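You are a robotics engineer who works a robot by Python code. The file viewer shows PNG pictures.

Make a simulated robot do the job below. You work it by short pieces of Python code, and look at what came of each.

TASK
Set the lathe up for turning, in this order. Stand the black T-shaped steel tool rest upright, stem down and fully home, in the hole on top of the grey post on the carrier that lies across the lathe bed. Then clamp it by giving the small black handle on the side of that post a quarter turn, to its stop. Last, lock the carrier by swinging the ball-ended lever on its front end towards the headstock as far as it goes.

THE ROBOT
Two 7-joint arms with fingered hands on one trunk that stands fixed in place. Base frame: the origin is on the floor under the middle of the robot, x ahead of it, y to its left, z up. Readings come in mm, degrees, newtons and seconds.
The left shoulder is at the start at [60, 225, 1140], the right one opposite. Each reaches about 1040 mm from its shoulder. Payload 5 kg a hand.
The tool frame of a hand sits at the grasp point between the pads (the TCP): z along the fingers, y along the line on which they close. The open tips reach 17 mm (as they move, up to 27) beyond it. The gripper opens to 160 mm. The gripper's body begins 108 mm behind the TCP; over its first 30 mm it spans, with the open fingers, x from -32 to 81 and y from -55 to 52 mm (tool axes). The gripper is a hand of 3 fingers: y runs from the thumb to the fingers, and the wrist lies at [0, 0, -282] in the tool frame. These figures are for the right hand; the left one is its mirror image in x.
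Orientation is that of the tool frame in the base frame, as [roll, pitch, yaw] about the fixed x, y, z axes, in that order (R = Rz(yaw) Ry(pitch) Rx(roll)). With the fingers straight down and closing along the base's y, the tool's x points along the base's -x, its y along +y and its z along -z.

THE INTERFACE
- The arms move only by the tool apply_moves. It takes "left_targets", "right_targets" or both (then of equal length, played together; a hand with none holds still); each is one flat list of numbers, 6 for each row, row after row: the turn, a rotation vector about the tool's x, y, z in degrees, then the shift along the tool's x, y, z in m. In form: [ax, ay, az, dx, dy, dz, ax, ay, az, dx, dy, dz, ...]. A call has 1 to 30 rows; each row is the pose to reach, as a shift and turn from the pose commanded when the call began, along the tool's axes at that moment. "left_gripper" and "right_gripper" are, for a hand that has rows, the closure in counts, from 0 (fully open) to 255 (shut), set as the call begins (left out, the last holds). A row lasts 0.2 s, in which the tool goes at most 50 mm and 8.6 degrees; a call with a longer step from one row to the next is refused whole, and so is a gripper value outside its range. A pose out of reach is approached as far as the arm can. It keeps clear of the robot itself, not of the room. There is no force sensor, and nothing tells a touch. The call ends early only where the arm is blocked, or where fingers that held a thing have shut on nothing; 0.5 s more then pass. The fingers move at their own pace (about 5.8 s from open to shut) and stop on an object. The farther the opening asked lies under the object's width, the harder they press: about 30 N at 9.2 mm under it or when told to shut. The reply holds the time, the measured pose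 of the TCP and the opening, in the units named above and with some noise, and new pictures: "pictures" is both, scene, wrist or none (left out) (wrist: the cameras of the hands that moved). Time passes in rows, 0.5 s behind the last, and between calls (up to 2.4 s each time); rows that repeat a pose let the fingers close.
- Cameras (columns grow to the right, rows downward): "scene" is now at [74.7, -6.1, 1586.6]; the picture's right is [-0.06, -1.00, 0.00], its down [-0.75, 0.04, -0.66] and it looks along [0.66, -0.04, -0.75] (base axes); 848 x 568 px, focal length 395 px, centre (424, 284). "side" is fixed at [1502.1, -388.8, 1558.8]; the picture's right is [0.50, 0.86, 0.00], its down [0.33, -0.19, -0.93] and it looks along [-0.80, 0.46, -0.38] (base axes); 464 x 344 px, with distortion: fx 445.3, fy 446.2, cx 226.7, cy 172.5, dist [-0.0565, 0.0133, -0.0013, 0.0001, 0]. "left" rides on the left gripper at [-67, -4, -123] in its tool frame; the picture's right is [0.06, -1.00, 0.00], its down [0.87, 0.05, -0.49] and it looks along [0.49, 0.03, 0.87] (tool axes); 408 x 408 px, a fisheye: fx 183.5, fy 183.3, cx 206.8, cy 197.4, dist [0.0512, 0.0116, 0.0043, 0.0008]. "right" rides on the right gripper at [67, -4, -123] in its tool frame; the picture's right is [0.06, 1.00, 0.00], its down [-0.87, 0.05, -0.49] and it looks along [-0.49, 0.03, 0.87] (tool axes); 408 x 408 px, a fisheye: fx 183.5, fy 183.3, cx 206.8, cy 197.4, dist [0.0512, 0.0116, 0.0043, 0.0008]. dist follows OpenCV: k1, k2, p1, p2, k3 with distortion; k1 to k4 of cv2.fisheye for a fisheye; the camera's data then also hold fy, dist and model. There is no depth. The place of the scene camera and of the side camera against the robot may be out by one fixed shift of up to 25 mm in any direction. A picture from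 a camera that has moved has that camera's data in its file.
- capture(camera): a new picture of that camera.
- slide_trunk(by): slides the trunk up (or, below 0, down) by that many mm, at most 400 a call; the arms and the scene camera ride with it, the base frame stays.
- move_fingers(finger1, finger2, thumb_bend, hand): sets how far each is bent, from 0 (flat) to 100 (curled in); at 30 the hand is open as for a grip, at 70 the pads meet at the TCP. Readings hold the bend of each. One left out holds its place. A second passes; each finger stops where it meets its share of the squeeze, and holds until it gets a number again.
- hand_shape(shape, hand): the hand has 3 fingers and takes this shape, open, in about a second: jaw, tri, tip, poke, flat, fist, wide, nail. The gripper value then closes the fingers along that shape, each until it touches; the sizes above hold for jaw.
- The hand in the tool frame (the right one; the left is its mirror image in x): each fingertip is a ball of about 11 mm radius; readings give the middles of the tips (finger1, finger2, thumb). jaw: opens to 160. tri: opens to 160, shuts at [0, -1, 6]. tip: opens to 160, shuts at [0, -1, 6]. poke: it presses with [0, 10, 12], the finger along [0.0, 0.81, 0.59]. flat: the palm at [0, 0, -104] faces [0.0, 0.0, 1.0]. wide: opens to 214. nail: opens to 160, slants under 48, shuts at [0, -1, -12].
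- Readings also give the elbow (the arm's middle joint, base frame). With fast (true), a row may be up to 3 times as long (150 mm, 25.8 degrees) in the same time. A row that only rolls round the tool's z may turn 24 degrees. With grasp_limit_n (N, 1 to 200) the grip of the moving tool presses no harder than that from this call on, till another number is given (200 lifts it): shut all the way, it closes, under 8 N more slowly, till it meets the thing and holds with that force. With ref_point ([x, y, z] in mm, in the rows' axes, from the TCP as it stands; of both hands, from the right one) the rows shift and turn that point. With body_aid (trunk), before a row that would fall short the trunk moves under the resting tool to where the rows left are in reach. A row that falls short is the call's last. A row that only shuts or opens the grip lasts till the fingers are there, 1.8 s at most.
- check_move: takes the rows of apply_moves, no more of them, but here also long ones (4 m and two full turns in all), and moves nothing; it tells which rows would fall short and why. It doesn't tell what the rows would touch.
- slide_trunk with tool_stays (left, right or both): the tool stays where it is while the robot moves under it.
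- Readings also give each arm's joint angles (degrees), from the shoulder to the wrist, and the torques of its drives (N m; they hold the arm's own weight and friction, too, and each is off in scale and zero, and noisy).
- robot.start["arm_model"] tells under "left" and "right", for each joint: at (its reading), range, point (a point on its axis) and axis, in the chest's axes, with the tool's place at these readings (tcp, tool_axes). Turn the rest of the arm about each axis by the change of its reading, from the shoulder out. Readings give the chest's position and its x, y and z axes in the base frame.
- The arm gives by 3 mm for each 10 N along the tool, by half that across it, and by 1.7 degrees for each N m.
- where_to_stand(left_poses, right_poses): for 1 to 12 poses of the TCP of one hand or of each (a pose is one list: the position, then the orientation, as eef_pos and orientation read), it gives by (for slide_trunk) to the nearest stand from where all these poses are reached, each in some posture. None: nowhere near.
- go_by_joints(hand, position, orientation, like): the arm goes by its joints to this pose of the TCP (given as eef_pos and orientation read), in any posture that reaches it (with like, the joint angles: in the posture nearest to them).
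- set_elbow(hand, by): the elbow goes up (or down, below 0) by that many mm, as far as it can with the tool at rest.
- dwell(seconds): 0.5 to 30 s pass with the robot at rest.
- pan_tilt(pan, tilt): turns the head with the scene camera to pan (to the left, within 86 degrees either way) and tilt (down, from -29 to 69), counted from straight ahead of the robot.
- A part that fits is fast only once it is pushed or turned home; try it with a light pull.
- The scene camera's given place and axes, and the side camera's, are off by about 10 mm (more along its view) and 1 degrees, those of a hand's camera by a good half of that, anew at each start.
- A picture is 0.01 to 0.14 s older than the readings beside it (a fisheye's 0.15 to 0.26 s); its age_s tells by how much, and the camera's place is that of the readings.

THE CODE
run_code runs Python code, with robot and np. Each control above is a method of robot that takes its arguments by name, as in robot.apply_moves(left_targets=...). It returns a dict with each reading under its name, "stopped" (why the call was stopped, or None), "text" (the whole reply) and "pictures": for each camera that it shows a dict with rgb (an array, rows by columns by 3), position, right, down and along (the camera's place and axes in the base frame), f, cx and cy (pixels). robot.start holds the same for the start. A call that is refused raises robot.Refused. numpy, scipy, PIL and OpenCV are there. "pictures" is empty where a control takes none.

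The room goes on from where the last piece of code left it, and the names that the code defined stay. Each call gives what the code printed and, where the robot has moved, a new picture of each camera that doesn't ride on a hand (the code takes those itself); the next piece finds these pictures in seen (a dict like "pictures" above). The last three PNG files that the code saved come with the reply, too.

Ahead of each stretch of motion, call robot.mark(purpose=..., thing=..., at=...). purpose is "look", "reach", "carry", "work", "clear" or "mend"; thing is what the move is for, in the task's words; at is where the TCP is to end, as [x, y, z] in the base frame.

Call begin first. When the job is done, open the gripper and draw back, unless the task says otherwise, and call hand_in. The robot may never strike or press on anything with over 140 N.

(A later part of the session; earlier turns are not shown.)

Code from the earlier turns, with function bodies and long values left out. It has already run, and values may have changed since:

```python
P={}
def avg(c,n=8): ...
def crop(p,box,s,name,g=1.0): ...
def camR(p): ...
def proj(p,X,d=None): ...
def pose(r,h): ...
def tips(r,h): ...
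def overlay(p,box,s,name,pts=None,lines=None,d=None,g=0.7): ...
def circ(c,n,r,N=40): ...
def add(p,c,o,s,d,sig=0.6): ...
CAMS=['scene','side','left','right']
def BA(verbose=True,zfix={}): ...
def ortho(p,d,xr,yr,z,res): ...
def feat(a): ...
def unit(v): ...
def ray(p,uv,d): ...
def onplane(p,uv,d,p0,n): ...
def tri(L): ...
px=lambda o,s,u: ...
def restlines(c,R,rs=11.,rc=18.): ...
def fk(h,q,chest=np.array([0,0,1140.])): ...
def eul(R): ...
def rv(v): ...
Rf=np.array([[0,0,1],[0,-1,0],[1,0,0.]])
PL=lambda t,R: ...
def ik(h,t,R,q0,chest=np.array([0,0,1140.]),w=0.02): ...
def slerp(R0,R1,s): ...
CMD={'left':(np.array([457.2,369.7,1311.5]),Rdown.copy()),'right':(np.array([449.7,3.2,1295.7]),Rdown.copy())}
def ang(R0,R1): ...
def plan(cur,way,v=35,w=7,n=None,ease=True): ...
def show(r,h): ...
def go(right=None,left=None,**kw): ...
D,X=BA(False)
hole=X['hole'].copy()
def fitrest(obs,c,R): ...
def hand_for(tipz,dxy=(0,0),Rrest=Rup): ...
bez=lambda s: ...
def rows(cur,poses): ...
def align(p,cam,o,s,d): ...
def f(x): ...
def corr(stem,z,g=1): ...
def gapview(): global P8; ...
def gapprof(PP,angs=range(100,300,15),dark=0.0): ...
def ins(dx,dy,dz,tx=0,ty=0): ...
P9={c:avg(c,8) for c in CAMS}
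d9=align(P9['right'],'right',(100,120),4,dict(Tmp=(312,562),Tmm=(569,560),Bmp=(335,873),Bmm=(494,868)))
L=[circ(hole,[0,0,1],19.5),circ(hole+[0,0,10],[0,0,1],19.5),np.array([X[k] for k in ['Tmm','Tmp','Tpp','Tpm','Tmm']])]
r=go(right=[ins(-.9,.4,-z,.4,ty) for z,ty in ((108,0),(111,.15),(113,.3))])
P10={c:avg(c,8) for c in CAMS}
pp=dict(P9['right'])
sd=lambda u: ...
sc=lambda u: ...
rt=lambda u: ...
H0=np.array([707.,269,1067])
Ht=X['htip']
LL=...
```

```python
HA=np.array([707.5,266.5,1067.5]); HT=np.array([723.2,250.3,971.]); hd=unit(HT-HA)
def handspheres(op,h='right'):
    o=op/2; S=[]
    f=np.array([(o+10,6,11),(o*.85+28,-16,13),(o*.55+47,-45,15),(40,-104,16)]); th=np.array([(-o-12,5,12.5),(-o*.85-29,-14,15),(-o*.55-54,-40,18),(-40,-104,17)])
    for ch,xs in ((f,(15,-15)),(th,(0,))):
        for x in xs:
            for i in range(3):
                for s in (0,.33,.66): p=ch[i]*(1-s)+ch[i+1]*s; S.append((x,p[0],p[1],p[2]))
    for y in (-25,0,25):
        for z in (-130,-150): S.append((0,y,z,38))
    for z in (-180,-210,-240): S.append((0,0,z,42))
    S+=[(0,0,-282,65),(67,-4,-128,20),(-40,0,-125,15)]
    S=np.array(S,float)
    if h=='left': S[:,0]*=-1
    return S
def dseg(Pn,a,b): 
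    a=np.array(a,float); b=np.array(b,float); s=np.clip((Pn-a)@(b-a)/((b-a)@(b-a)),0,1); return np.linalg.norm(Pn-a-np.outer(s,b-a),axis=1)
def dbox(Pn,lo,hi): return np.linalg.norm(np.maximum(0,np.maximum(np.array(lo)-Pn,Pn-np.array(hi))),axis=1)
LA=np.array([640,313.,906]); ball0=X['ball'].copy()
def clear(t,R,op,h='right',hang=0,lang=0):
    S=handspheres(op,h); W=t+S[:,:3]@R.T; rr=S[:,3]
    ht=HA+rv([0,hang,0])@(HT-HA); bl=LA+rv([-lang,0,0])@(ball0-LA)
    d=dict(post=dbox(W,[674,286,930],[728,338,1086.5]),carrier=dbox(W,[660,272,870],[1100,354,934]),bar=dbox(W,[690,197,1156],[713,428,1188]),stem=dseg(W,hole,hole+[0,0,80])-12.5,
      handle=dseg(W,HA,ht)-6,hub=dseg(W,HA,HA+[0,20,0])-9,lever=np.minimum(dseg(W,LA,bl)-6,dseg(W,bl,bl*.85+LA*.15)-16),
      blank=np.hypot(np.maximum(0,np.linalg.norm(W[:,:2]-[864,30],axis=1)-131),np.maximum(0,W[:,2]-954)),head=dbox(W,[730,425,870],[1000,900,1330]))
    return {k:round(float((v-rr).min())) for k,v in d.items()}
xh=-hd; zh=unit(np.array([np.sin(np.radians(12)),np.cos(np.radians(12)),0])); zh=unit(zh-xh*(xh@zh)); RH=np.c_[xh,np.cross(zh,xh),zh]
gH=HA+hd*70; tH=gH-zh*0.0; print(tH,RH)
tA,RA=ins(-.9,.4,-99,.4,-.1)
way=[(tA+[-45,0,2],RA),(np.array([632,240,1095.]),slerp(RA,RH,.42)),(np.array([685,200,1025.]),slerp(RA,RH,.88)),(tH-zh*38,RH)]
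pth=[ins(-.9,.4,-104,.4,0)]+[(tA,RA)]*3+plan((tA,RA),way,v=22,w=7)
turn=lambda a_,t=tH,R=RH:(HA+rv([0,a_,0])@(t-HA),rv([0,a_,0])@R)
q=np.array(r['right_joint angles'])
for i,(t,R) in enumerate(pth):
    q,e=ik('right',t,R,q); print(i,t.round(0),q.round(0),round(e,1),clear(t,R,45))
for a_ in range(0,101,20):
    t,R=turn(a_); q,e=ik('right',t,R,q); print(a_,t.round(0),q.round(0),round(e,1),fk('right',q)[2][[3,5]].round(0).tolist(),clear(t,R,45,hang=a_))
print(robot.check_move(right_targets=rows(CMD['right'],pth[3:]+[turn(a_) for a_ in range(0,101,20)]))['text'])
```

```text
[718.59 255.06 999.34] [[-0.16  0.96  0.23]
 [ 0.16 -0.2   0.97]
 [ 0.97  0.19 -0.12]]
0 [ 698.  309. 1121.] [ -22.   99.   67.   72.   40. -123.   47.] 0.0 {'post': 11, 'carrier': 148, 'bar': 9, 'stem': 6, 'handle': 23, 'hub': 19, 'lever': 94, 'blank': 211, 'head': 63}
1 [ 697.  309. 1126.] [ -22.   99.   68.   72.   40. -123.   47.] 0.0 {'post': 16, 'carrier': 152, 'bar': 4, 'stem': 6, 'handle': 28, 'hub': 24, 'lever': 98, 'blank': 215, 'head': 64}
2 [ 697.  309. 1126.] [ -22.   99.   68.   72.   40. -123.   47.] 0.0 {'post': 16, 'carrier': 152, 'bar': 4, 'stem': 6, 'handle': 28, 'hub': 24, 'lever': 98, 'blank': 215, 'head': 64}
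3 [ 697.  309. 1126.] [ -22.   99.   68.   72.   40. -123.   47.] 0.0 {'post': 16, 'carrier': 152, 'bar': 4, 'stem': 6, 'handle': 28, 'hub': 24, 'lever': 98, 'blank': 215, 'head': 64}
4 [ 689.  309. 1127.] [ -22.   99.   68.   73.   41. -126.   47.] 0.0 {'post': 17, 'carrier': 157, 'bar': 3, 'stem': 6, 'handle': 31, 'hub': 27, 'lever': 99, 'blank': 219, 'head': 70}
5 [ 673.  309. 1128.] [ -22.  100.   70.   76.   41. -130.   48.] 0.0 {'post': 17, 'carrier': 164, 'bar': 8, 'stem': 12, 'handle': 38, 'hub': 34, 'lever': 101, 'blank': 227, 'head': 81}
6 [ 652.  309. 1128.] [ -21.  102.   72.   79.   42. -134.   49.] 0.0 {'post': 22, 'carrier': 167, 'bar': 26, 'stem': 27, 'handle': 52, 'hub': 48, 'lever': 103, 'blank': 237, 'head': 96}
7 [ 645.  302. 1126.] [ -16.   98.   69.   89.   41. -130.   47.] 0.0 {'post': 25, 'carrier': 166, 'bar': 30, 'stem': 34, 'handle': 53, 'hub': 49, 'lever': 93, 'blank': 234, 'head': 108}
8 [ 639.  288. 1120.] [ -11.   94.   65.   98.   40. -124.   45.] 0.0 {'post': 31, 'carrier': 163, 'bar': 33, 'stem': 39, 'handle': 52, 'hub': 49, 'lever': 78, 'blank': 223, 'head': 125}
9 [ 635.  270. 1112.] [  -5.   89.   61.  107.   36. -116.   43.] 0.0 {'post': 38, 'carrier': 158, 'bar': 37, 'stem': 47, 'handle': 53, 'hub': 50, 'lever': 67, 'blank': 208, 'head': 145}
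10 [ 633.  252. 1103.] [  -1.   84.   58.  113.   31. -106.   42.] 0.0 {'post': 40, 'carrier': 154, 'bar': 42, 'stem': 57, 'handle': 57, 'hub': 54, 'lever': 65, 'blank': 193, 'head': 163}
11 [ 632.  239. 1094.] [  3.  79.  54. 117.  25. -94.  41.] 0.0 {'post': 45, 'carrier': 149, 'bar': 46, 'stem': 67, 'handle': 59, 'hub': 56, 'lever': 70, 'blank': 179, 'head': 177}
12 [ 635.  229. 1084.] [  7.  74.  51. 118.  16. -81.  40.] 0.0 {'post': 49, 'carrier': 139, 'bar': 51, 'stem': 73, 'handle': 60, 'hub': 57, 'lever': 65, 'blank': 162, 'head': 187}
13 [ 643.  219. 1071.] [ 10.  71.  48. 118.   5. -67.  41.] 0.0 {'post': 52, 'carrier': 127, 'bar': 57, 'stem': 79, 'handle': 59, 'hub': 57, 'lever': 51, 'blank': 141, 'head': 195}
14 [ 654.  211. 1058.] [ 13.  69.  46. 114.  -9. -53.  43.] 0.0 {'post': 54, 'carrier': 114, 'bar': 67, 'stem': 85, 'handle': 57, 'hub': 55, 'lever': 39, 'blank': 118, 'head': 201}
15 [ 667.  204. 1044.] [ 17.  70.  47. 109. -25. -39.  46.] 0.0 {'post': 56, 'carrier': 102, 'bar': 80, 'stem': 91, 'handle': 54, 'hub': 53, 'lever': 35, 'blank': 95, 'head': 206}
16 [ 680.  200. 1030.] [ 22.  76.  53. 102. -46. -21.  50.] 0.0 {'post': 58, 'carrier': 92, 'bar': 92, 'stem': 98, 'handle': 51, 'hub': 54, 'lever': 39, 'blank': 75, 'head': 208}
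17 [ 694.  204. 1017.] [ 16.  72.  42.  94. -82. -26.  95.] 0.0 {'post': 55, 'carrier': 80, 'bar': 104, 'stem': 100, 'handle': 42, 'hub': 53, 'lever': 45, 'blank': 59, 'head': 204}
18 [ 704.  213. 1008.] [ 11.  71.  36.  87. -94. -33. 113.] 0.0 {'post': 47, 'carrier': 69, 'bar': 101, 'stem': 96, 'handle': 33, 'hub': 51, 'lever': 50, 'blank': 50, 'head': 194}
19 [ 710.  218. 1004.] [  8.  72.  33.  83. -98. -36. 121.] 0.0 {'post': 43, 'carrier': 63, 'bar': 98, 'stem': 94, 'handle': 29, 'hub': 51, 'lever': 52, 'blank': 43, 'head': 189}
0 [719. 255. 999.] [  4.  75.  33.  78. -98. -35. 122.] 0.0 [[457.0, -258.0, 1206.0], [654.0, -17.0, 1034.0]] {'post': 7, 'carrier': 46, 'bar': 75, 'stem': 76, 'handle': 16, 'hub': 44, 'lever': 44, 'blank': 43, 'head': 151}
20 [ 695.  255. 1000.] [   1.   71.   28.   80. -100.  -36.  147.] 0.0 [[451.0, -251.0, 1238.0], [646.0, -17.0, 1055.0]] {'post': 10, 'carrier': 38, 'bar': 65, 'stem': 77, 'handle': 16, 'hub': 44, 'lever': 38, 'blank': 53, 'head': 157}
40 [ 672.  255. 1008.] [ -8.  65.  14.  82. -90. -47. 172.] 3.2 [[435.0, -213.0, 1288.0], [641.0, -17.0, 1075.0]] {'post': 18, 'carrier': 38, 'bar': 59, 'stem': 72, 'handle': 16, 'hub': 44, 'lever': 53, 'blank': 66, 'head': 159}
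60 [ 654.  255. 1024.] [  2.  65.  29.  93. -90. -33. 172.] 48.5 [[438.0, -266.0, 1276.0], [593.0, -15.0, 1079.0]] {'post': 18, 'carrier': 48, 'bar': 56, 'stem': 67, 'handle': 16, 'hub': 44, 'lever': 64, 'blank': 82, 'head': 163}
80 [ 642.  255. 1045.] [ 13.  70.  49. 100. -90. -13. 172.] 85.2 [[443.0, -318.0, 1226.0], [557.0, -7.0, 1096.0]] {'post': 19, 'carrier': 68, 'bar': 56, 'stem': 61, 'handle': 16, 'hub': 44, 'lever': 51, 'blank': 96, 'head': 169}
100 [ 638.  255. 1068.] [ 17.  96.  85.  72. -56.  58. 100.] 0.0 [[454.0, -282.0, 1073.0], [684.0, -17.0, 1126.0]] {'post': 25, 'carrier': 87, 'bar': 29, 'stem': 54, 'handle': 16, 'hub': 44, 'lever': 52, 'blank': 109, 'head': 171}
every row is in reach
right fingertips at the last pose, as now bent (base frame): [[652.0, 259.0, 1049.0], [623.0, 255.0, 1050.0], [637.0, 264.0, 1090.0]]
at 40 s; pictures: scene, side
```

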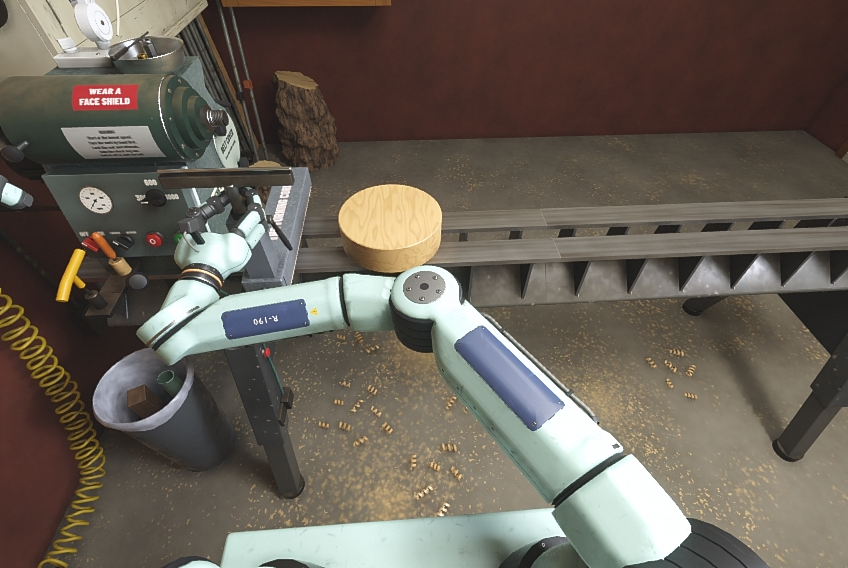

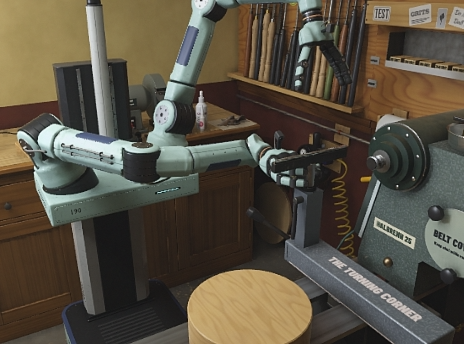

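```python
def ypr(yaw,down,roll=0): return rv([0,0,yaw])@rv([0,down,0])@rv([roll,0,0])@Rf
for zz,dn in [(1075,14),(1065,18)]:
    way=[(tA+[-45,0,2],RA),(np.array([640,250,1110.]),ypr(28,dn*.4,-2)),(np.array([670,210,zz]),ypr(55,dn,-6)),(np.array([698,207,1030.]),ypr(71,dn*.85,-9)),(tH-zh*38,RH)]
    pth=[ins(-.9,.4,-104,.4,0)]+[(tA,RA)]*3+plan((tA,RA),way,v=22,w=7)
    q=np.array(r['right_joint angles'])
    for i,(t,R) in enumerate(pth):
        q,e=ik('right',t,R,q); c_=clear(t,R,45); print(i,t.round(0),q.round(0),round(e,1),min(c_.items(),key=lambda k:k[1]))
    for a_ in range(0,101,20):
        t,R=turn(a_); q,e=ik('right',t,R,q); print(a_,t.round(0),q.round(0),round(e,1),fk('right',q)[2][[3,5]].round(0).tolist())
    print(robot.check_move(right_targets=rows(CMD['right'],pth[3:]+[turn(a_) for a_ in range(0,101,20)]))['text'])
```

```text
0 [ 698.  309. 1121.] [ -22.   99.   67.   72.   40. -123.   47.] 0.0 ('stem', 6)
1 [ 697.  309. 1126.] [ -22.   99.   68.   72.   40. -123.   47.] 0.0 ('bar', 4)
2 [ 697.  309. 1126.] [ -22.   99.   68.   72.   40. -123.   47.] 0.0 ('bar', 4)
3 [ 697.  309. 1126.] [ -22.   99.   68.   72.   40. -123.   47.] 0.0 ('bar', 4)
4 [ 689.  309. 1127.] [ -22.   99.   68.   73.   41. -126.   47.] 0.0 ('bar', 3)
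5 [ 673.  309. 1128.] [ -22.  100.   70.   76.   41. -130.   48.] 0.0 ('bar', 8)
6 [ 652.  309. 1128.] [ -21.  102.   72.   79.   42. -134.   50.] 0.0 ('post', 22)
7 [ 648.  304. 1127.] [ -16.   98.   70.   88.   43. -130.   47.] 0.0 ('post', 24)
8 [ 644.  292. 1124.] [ -11.   94.   68.   97.   42. -123.   44.] 0.0 ('bar', 27)
9 [ 642.  276. 1119.] [  -6.   90.   67.  105.   41. -115.   40.] 0.0 ('bar', 28)
10 [ 640.  260. 1114.] [  -1.   85.   65.  111.   39. -104.   37.] 0.0 ('bar', 29)
11 [ 640.  248. 1109.] [  4.  81.  64. 115.  36. -92.  32.] 0.0 ('bar', 31)
12 [ 644.  237. 1103.] [  8.  77.  63. 116.  32. -79.  27.] 0.0 ('bar', 32)
13 [ 651.  225. 1096.] [ 13.  73.  61. 116.  27. -64.  22.] 0.0 ('bar', 32)
14 [ 660.  216. 1087.] [ 16.  70.  60. 114.  22. -48.  16.] 0.0 ('bar', 38)
15 [ 669.  210. 1076.] [ 17.  68.  58. 110.  18. -33.  11.] 0.0 ('post', 48)
16 [ 680.  208. 1061.] [ 20.  71.  58. 105.  10. -19.   5.] 0.0 ('hub', 45)
17 [ 691.  207. 1043.] [22. 75. 59. 98.  2. -6. -1.] 0.0 ('handle', 44)
18 [ 701.  208. 1024.] [23. 81. 61. 91. -4.  7. -9.] 0.0 ('handle', 40)
19 [ 707.  214. 1011.] [ 23.  86.  63.  86.  -8.  14. -15.] 0.0 ('handle', 33)
20 [ 710.  218. 1004.] [ 23.  89.  65.  83.  -9.  18. -18.] 0.0 ('handle', 29)
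0 [719. 255. 999.] [ 18.  91.  65.  78.  -9.  18. -18.] 0.0 [[452.0, -305.0, 1085.0], [654.0, -17.0, 1034.0]]
20 [ 695.  255. 1000.] [16. 84. 58. 80.  0. 19. -2.] 0.0 [[455.0, -307.0, 1131.0], [646.0, -17.0, 1055.0]]
40 [ 672.  255. 1008.] [13. 78. 52. 81.  8. 24. 13.] 0.0 [[455.0, -301.0, 1173.0], [645.0, -17.0, 1077.0]]
60 [ 654.  255. 1024.] [10. 74. 47. 80. 13. 33. 27.] 0.0 [[453.0, -290.0, 1208.0], [652.0, -17.0, 1097.0]]
80 [ 642.  255. 1045.] [ 6. 71. 42. 77. 16. 44. 42.] 0.0 [[450.0, -274.0, 1231.0], [666.0, -17.0, 1115.0]]
100 [ 638.  255. 1068.] [ 3. 70. 38. 72. 18. 55. 57.] 0.0 [[449.0, -257.0, 1241.0], [684.0, -17.0, 1126.0]]
every row is in reach
right fingertips at the last pose, as now bent (base frame): [[652.0, 259.0, 1049.0], [623.0, 255.0, 1050.0], [637.0, 264.0, 1090.0]]
0 [ 698.  309. 1121.] [ -22.   99.   67.   72.   40. -123.   47.] 0.0 ('stem', 6)
1 [ 697.  309. 1126.] [ -22.   99.   68.   72.   40. -123.   47.] 0.0 ('bar', 4)
2 [ 697.  309. 1126.] [ -22.   99.   68.   72.   40. -123.   47.] 0.0 ('bar', 4)
3 [ 697.  309. 1126.] [ -22.   99.   68.   72.   40. -123.   47.] 0.0 ('bar', 4)
4 [ 689.  309. 1127.] [ -22.   99.   68.   73.   41. -126.   47.] 0.0 ('bar', 3)
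5 [ 673.  309. 1128.] [ -22.  100.   70.   76.   41. -130.   49.] 0.0 ('bar', 9)
6 [ 652.  309. 1128.] [ -21.  102.   72.   79.   42. -134.   49.] 0.0 ('post', 22)
7 [ 648.  303. 1127.] [ -16.   98.   70.   88.   43. -129.   46.] 0.0 ('post', 24)
8 [ 644.  291. 1124.] [ -11.   94.   69.   97.   43. -123.   43.] 0.0 ('bar', 27)
9 [ 642.  275. 1120.] [  -6.   90.   67.  105.   42. -114.   39.] 0.0 ('bar', 28)
10 [ 640.  260. 1114.] [  -0.   85.   66.  111.   41. -104.   35.] 0.0 ('bar', 29)
11 [ 640.  248. 1109.] [  4.  81.  65. 114.  38. -92.  30.] 0.0 ('bar', 31)
12 [ 644.  236. 1101.] [  9.  77.  64. 116.  35. -78.  24.] 0.0 ('bar', 33)
13 [ 651.  225. 1091.] [ 13.  74.  63. 116.  32. -63.  17.] 0.0 ('bar', 36)
14 [ 659.  216. 1079.] [ 16.  70.  62. 113.  29. -48.  10.] 0.0 ('post', 45)
15 [ 669.  210. 1067.] [ 16.  67.  58. 109.  28. -32.   3.] 0.0 ('hub', 47)
16 [ 679.  208. 1054.] [ 18.  69.  57. 104.  21. -19.  -3.] 0.0 ('hub', 43)
17 [ 691.  207. 1040.] [ 19.  72.  56.  98.  14.  -5. -10.] 0.0 ('handle', 43)
18 [ 701.  208. 1024.] [ 21.  77.  57.  91.   8.   7. -17.] 0.0 ('handle', 39)
19 [ 707.  214. 1011.] [ 22.  83.  60.  86.   4.  14. -24.] 0.0 ('handle', 33)
20 [ 710.  218. 1004.] [ 22.  87.  62.  83.   2.  18. -27.] 0.0 ('handle', 29)
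0 [719. 255. 999.] [ 18.  89.  62.  78.   2.  18. -27.] 0.0 [[454.0, -304.0, 1098.0], [654.0, -17.0, 1034.0]]
20 [ 695.  255. 1000.] [ 15.  82.  55.  80.  11.  20. -11.] 0.0 [[456.0, -304.0, 1144.0], [646.0, -17.0, 1055.0]]
40 [ 672.  255. 1008.] [11. 76. 48. 81. 18. 26.  4.] 0.0 [[454.0, -295.0, 1189.0], [645.0, -17.0, 1077.0]]
60 [ 654.  255. 1024.] [ 7. 72. 42. 80. 22. 35. 20.] 0.0 [[451.0, -281.0, 1225.0], [652.0, -17.0, 1097.0]]
80 [ 642.  255. 1045.] [ 3. 69. 36. 77. 24. 46. 36.] 0.0 [[447.0, -264.0, 1248.0], [666.0, -17.0, 1115.0]]
100 [ 638.  255. 1068.] [ 0. 69. 32. 72. 25. 57. 52.] 0.0 [[446.0, -246.0, 1256.0], [684.0, -17.0, 1126.0]]
every row is in reach
right fingertips at the last pose, as now bent (base frame): [[652.0, 259.0, 1049.0], [623.0, 255.0, 1050.0], [637.0, 264.0, 1090.0]]
at 40 s; pictures: scene, side
```

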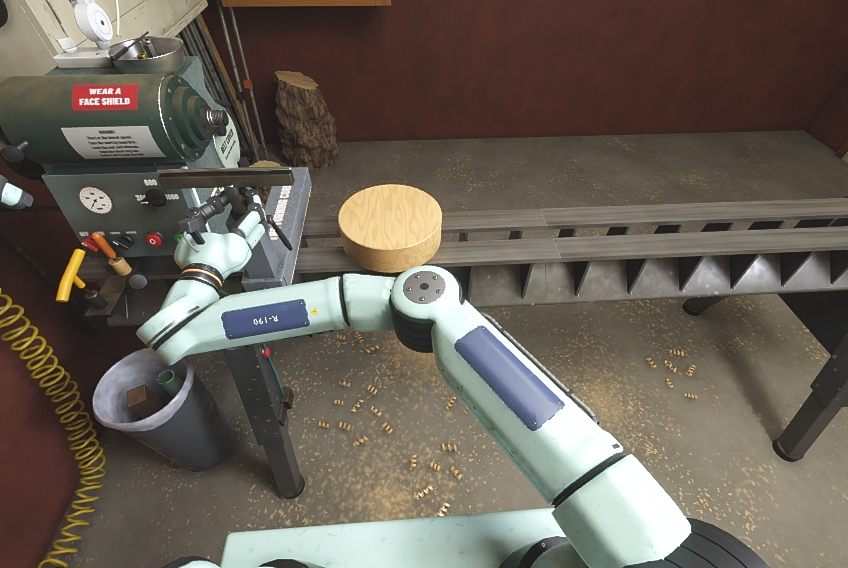

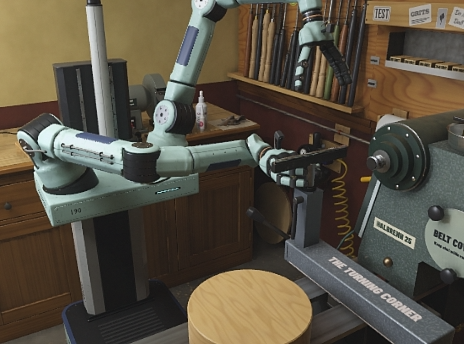

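```python
tA,RA=ins(-.9,.4,-101,.4,-.1)
robot.mark(purpose='clear',thing='black T-shaped steel tool rest',at=[float(x) for x in tA+[-38,0,1]])
r=go(right=[ins(-.9,.4,-105,.4,0),(tA,RA),(tA,RA),(tA+[-1,0,0],RA),(tA+[-4,0,0],RA),(tA+[-12,0,0],RA),(tA+[-25,0,.5],RA),(tA+[-38,0,1],RA)],right_gripper=183)
if not r['stopped'] and r['right_opening']>38:
    way=[(np.array([648,290,1123.]),ypr(10,0,-1)),(np.array([640,250,1110.]),ypr(28,7,-2)),(np.array([670,210,1065.]),ypr(55,18,-6)),(np.array([698,207,1030.]),ypr(71,15.3,-9)),(tH-zh*38,RH)]
    pth=plan(CMD['right'],way,v=22,w=7)
    print(min(min(clear(t,R,45).values()) for t,R in pth))
    ck=robot.check_move(right_targets=rows(CMD['right'],pth))['text']; print(ck)
    if ck.startswith('every'):
        robot.mark(purpose='reach',thing='small black handle on the side of the post',at=[float(x) for x in tH])
        r=go(right=pth)
P11={c:avg(c,8) for c in CAMS}
def handlelines(a_=0):
    Q=rv([0,a_,0]); ht=HA+Q@(HT-HA)
    return [circ(HA+[0,19.5,0],[0,1,0],8.5),circ(HA+[0,-4.5,0],[0,1,0],8.5),np.linspace(HA,ht,9)]+[circ(HA+(ht-HA)*s,ht-HA,6) for s in (.55,.85)]
def seg(*pts): return np.concatenate([np.linspace(pts[i],pts[i+1],9) for i in range(len(pts)-1)])
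Bpm=np.r_[X['Tpm'][:2],X['Bmm'][2]]; X['Bpm']=Bpm
postl=[seg(X['Tmm'],X['Tpm'],Bpm,X['Bmm'],X['Tmm'])]
overlay(P11['right'],(60,60,360,360),4,'a.png',tips(r,'right'),handlelines()+postl,D['right'],g=.6)
crop(P11['side'],(260,135,360,260),10,'b.png',.55)
```

```text
right t 42.4 stopped None pos [ 658.3  307.8 1125.2] err [-1.19 -0.94 -0.04] rot err [-0.02  0.02  0.06] open 46.1
   tips [[15.0, 32.9, 5.7], [-15.0, 33.3, 5.2], [0.3, -35.4, 3.9]] q [-21.3, 101.3, 71.1, 77.9, 42.1, -133.4, 49.8] tau [-5.25, -33.61, 12.74, 1.17, -2.29, -1.47, -0.11] chest 1138.6
18
every row is in reach
right fingertips at the last pose, as now bent (base frame): [[740.0, 220.0, 1025.0], [745.0, 216.0, 995.0], [677.0, 230.0, 997.0]]
right t 45.8 stopped None pos [ 712.   219.1 1005.3] err [2.15 0.72 1.23] rot err [-0.31 -0.17  0.09] open 46.1
   tips [[15.0, 32.9, 5.7], [-15.0, 33.3, 5.2], [0.3, -35.4, 3.9]] q [22.5, 87.2, 62.9, 82.7, -3.3, 17.9, -23.0] tau [-6.47, -29.13, 15.32, 1.7, 0.51, 0.29, -0.13] chest 1138.8
at 46 s; pictures: scene, side, a.png, b.png
```

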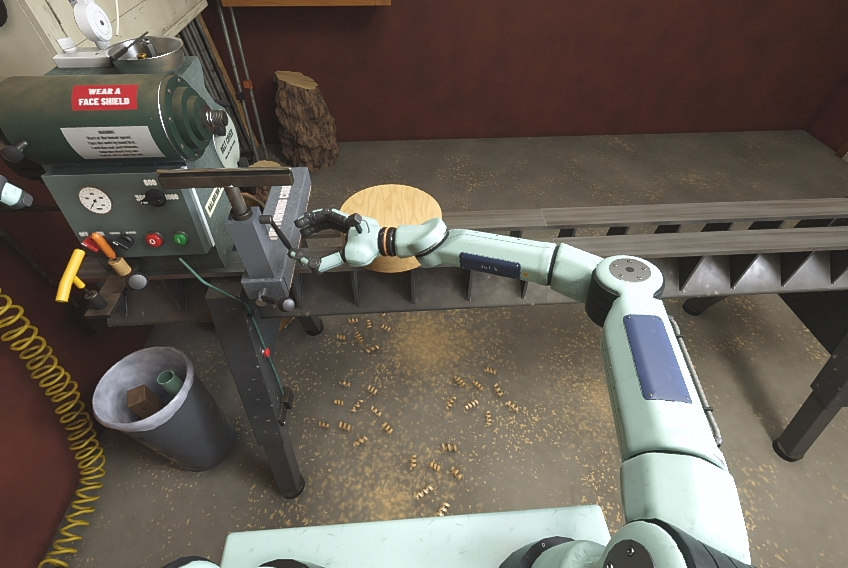

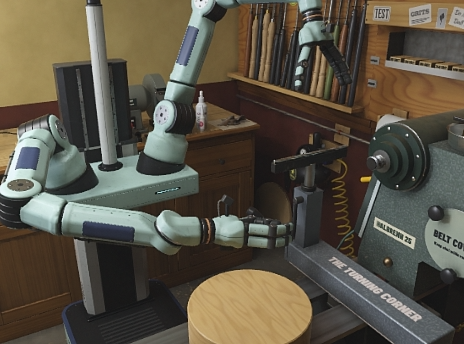

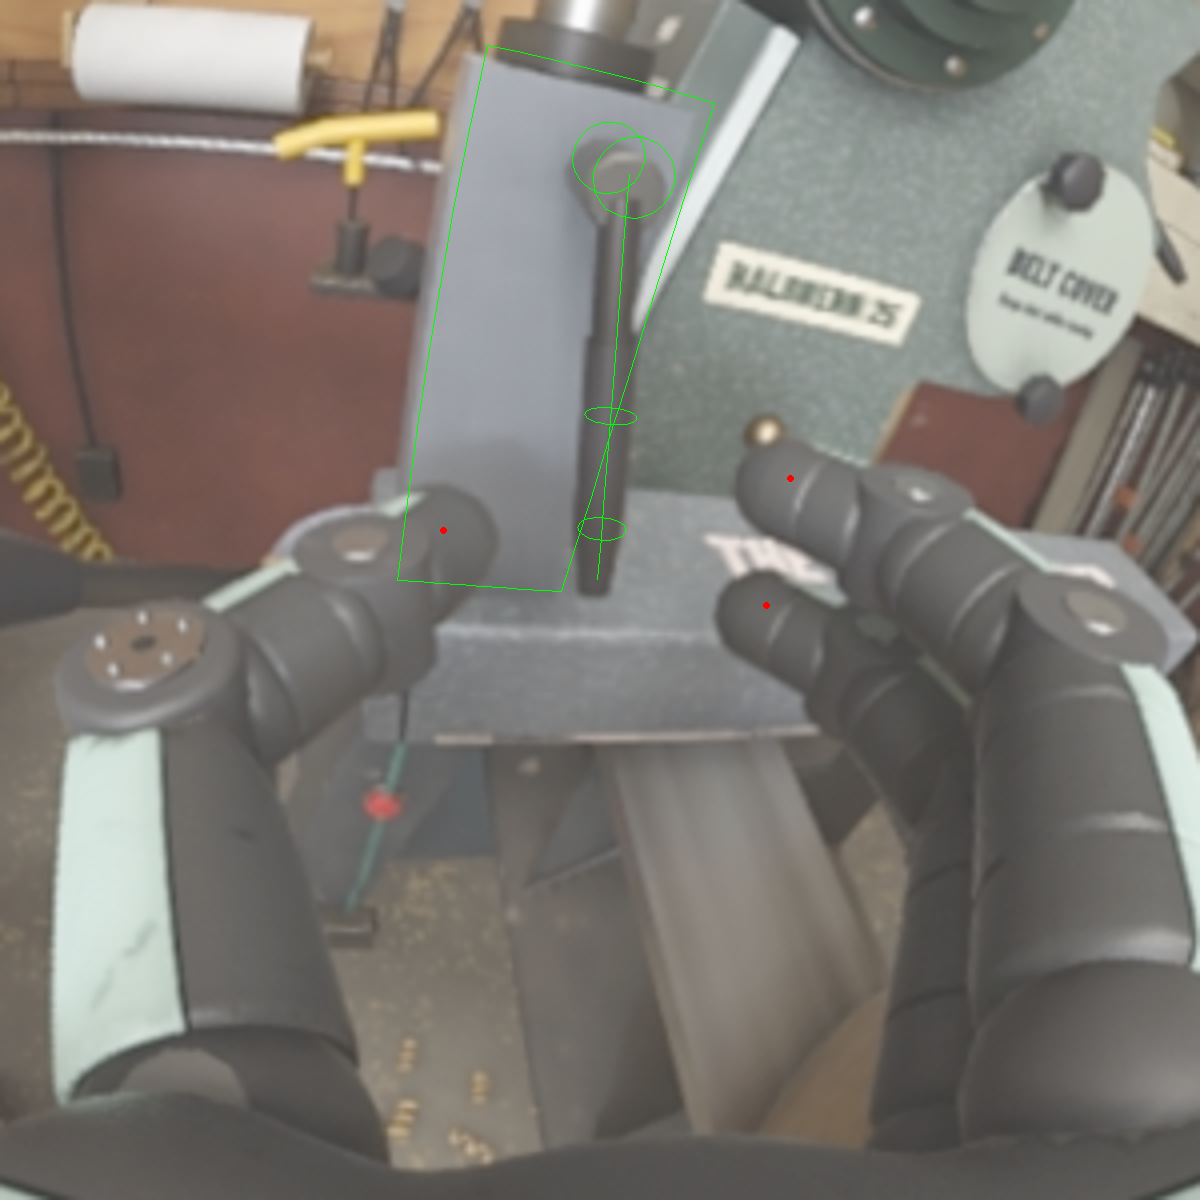

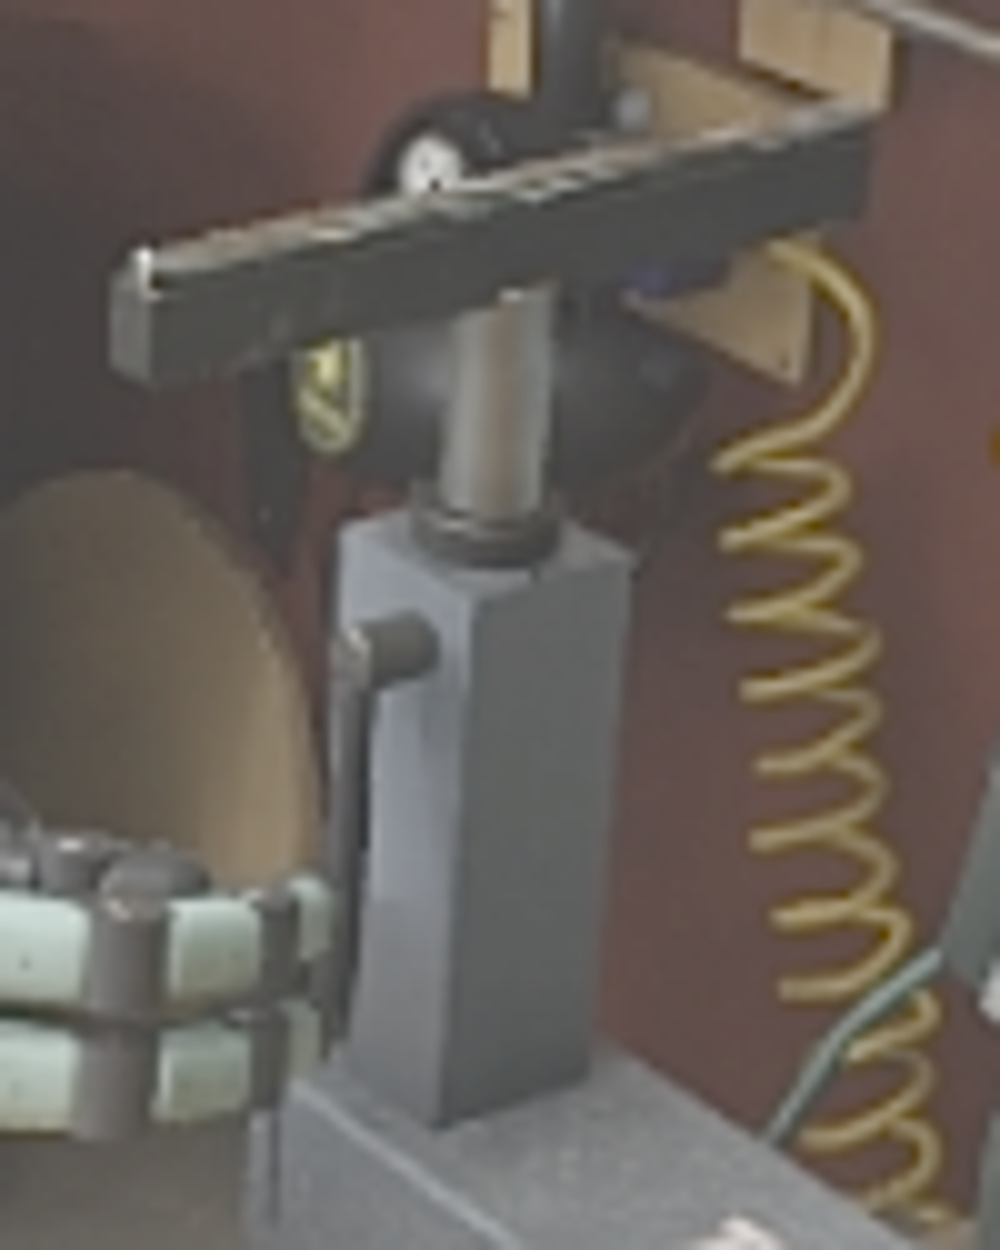

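```python
X['hubend']=HA+[0,-5,0]; X['ht']=HT
dd=align(P11['right'],'right',(60,60),4,dict(Tmm=(473,55),Tpm=(702,108),ht=(595,590),hubend=(628,193)))
p=P11['right']; camtrue=p['position']+camR(p)@(dd-D['right'])[3:]
off=camtrue-(CMD['right'][0]+CMD['right'][1]@[67,-4,-123]); print('true - commanded',off)
off=np.array([off[0]*.7,0.5,off[2]*.9])
HAc=HA-off; tHc=tH-off+zh*1.0
r=go(right=plan(CMD['right'],[(tHc,RH)],v=12),right_gripper=205)
r=go(right=[CMD['right']]*2,right_gripper=255)
P12={c:avg(c,6) for c in CAMS}
overlay(P12['right'],(60,60,360,360),4,'a.png',tips(r,'right'),handlelines()+postl,D['right'],g=.6)
overlay(P12['scene'],(220,180,380,320),8,'b.png',tips(r,'right'),handlelines(),D['scene'],g=.6)
```

```text
right [-0.05 -0.06  0.27  1.94 -3.1   0.64] [ 0.63  0.03  0.99  0.77 -0.88  0.12 -0.76 -0.8 ]
true - commanded [2.67 2.03 2.83]
right t 47.4 stopped None pos [716.9 257.1 996.6] err [-0.05  1.58 -0.07] rot err [-0.29 -0.05  0.18] open 31.8
   tips [[15.3, 26.2, 5.6], [-15.8, 26.8, 6.3], [-0.4, -27.0, 5.3]] q [17.9, 90.0, 62.8, 77.9, -3.1, 17.2, -23.1] tau [-6.88, -31.35, 15.46, 1.21, 0.52, 0.28, -0.13] chest 1138.8
right t 49.5 stopped None pos [714.7 265.6 994.4] err [-2.25 10.08 -2.27] rot err [0.04 0.04 0.5 ] open 0.0
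   tips [[15.2, 7.6, 4.1], [-14.7, 6.5, 5.2], [-0.6, -4.6, 1.9]] q [17.4, 90.7, 63.1, 77.2, -3.2, 17.4, -23.4] tau [-0.81, -36.93, 16.96, -1.13, 0.53, -0.14, -0.21] chest 1139.4
at 50 s; pictures: scene, side, a.png, b.png
```

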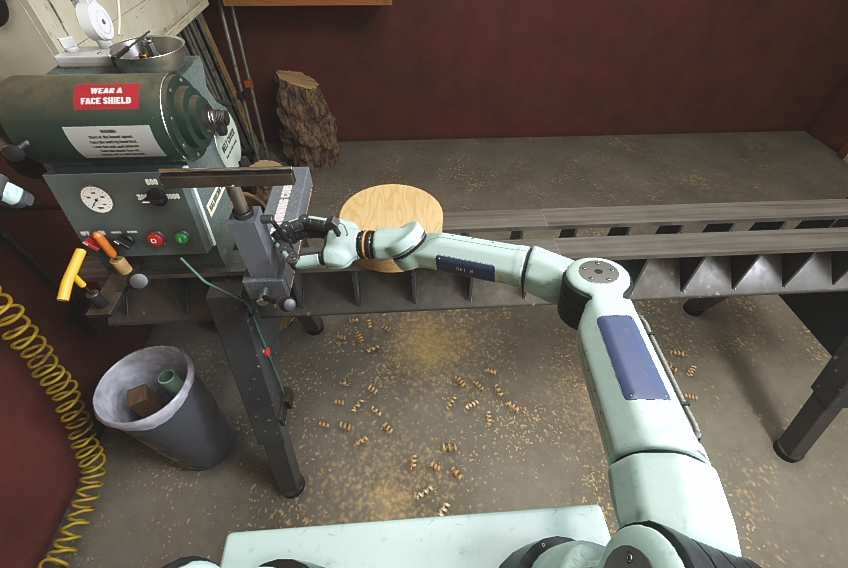

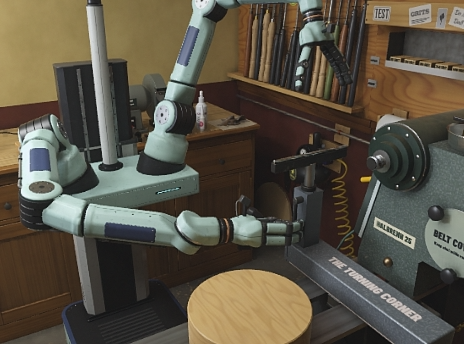

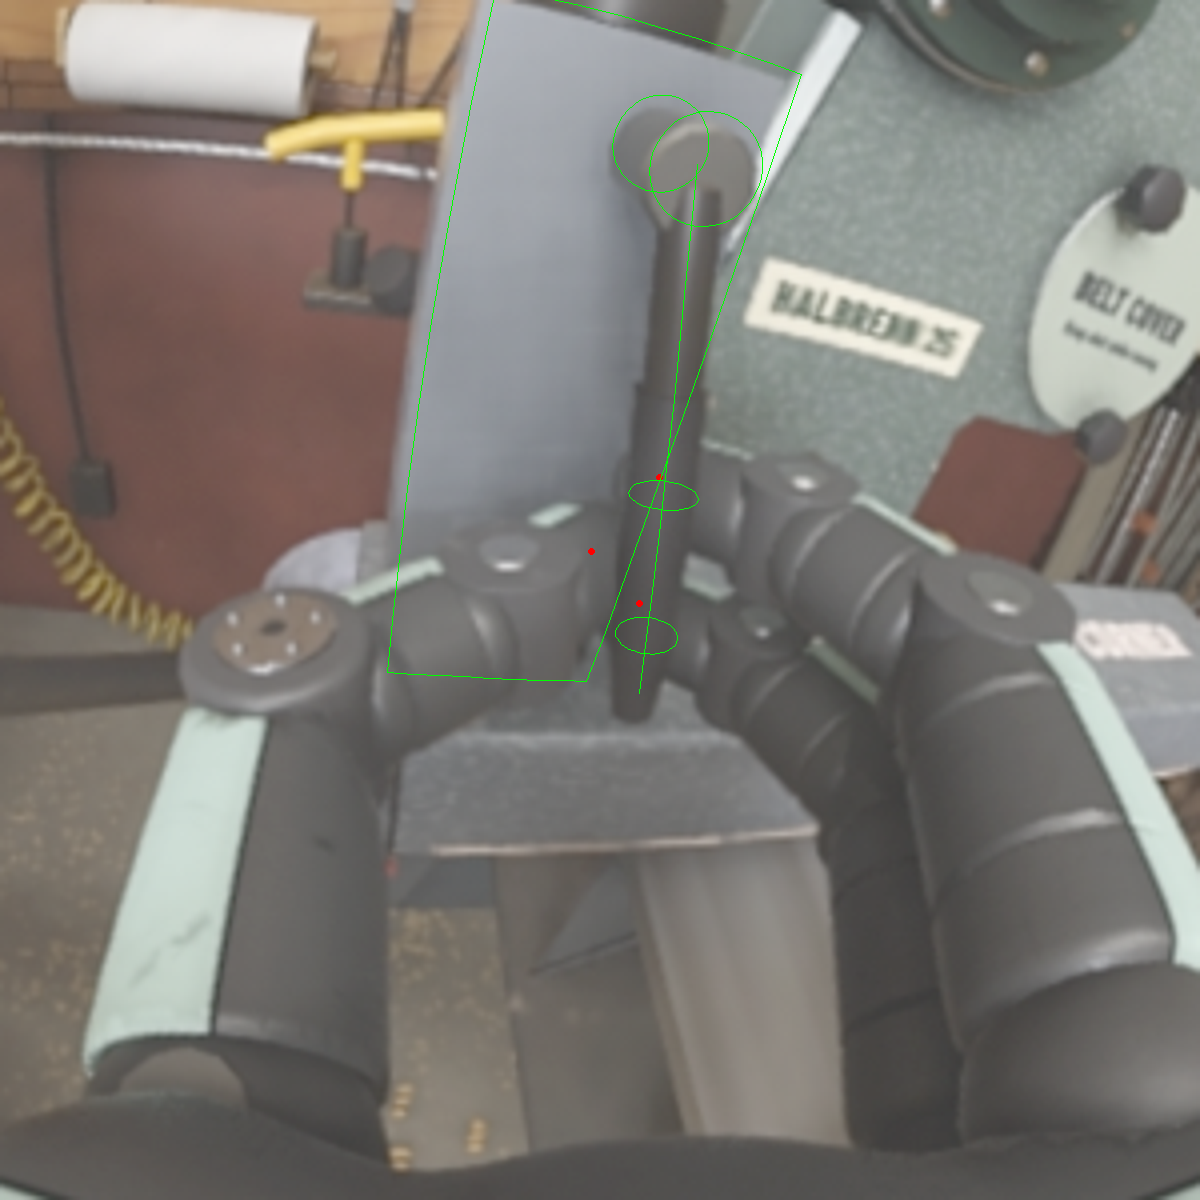

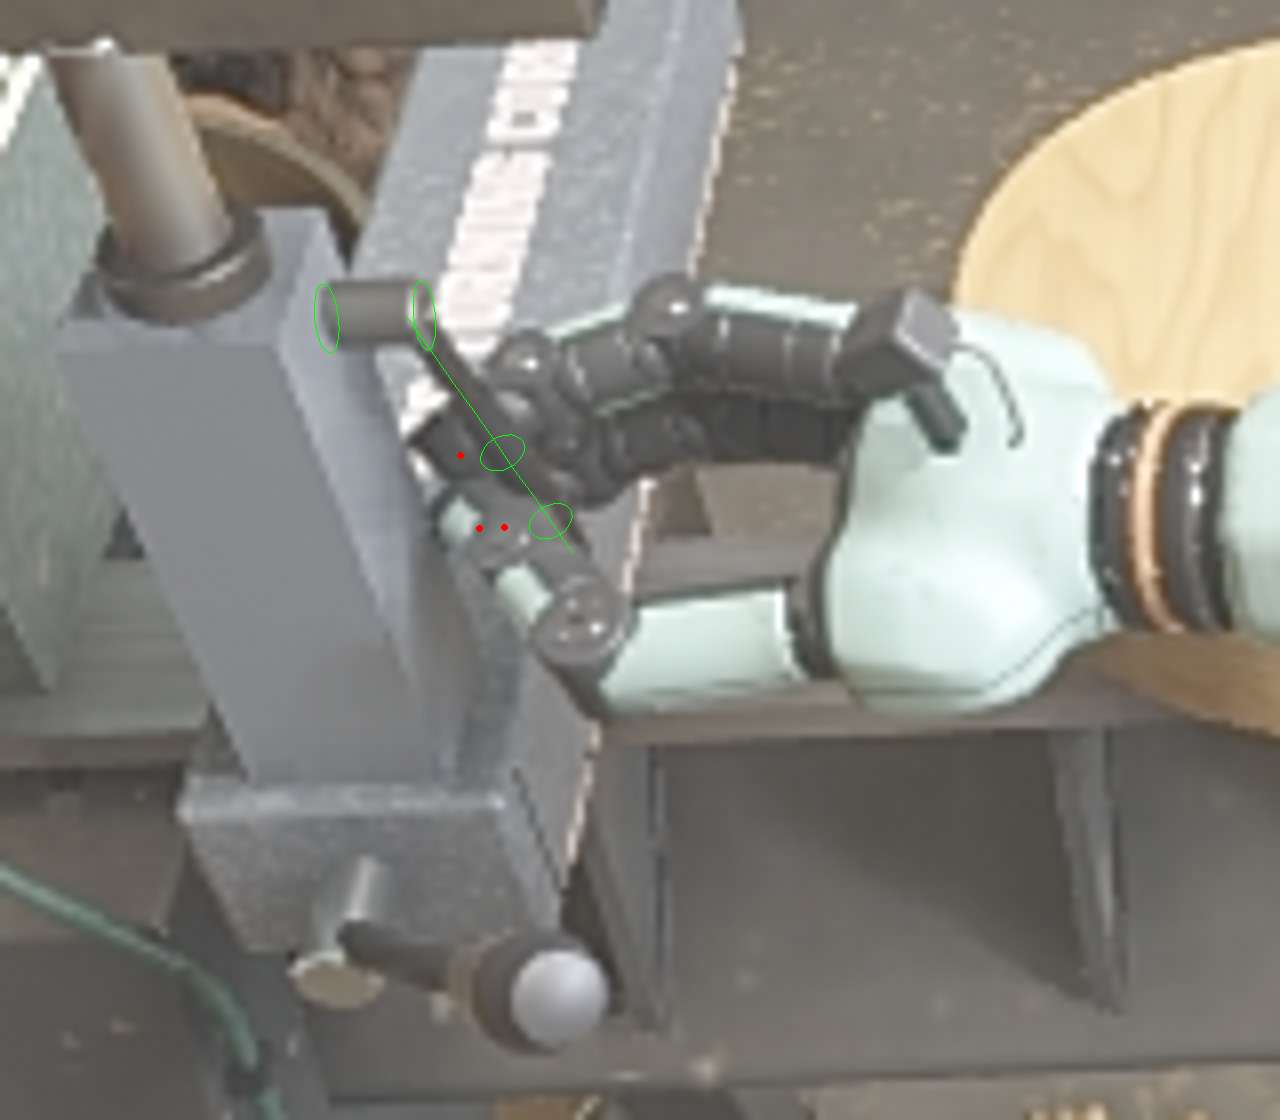

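```python
tHc2=tHc+np.array([0,5,-0.8])
turnc=lambda a_:(HAc+rv([0,a_,0])@(tHc2-HAc),rv([0,a_,0])@RH)
robot.mark(purpose='work',thing='small black handle on the side of the post',at=[float(x) for x in turnc(90)[0]])
r=go(right=[turnc(a_) for a_ in (1.5,4,7,10)])
def hview(a_):
    global P12
    P12={c:avg(c,4) for c in ['scene','side','right']}
    overlay(P12['right'],(60,60,360,360),3,'a.png',tips(r,'right'),handlelines(a_)+postl,D['right'],g=.6)
    overlay(P12['scene'],(220,180,380,320),6,'b.png',tips(r,'right'),handlelines(a_),D['scene'],g=.6)
    overlay(P12['side'],(230,165,330,260),9,'c.png',tips(r,'right'),handlelines(a_)+postl,D['side'],g=.55)
hview(10)
```

```text
right t 50.7 stopped None pos [704.2 266.4 995.2] err [-0.58  5.88  0.25] rot err [ 0.22 -0.29  0.5 ] open 0.0
   tips [[15.2, 7.6, 4.1], [-14.6, 7.3, 5.5], [-0.2, -2.7, 0.3]] q [15.9, 87.7, 59.8, 78.2, 1.6, 18.0, -15.8] tau [-3.38, -33.96, 13.53, 1.1, 0.36, 1.31, -0.12] chest 1139.4
at 51 s; pictures: scene, side, a.png, b.png, c.png
```

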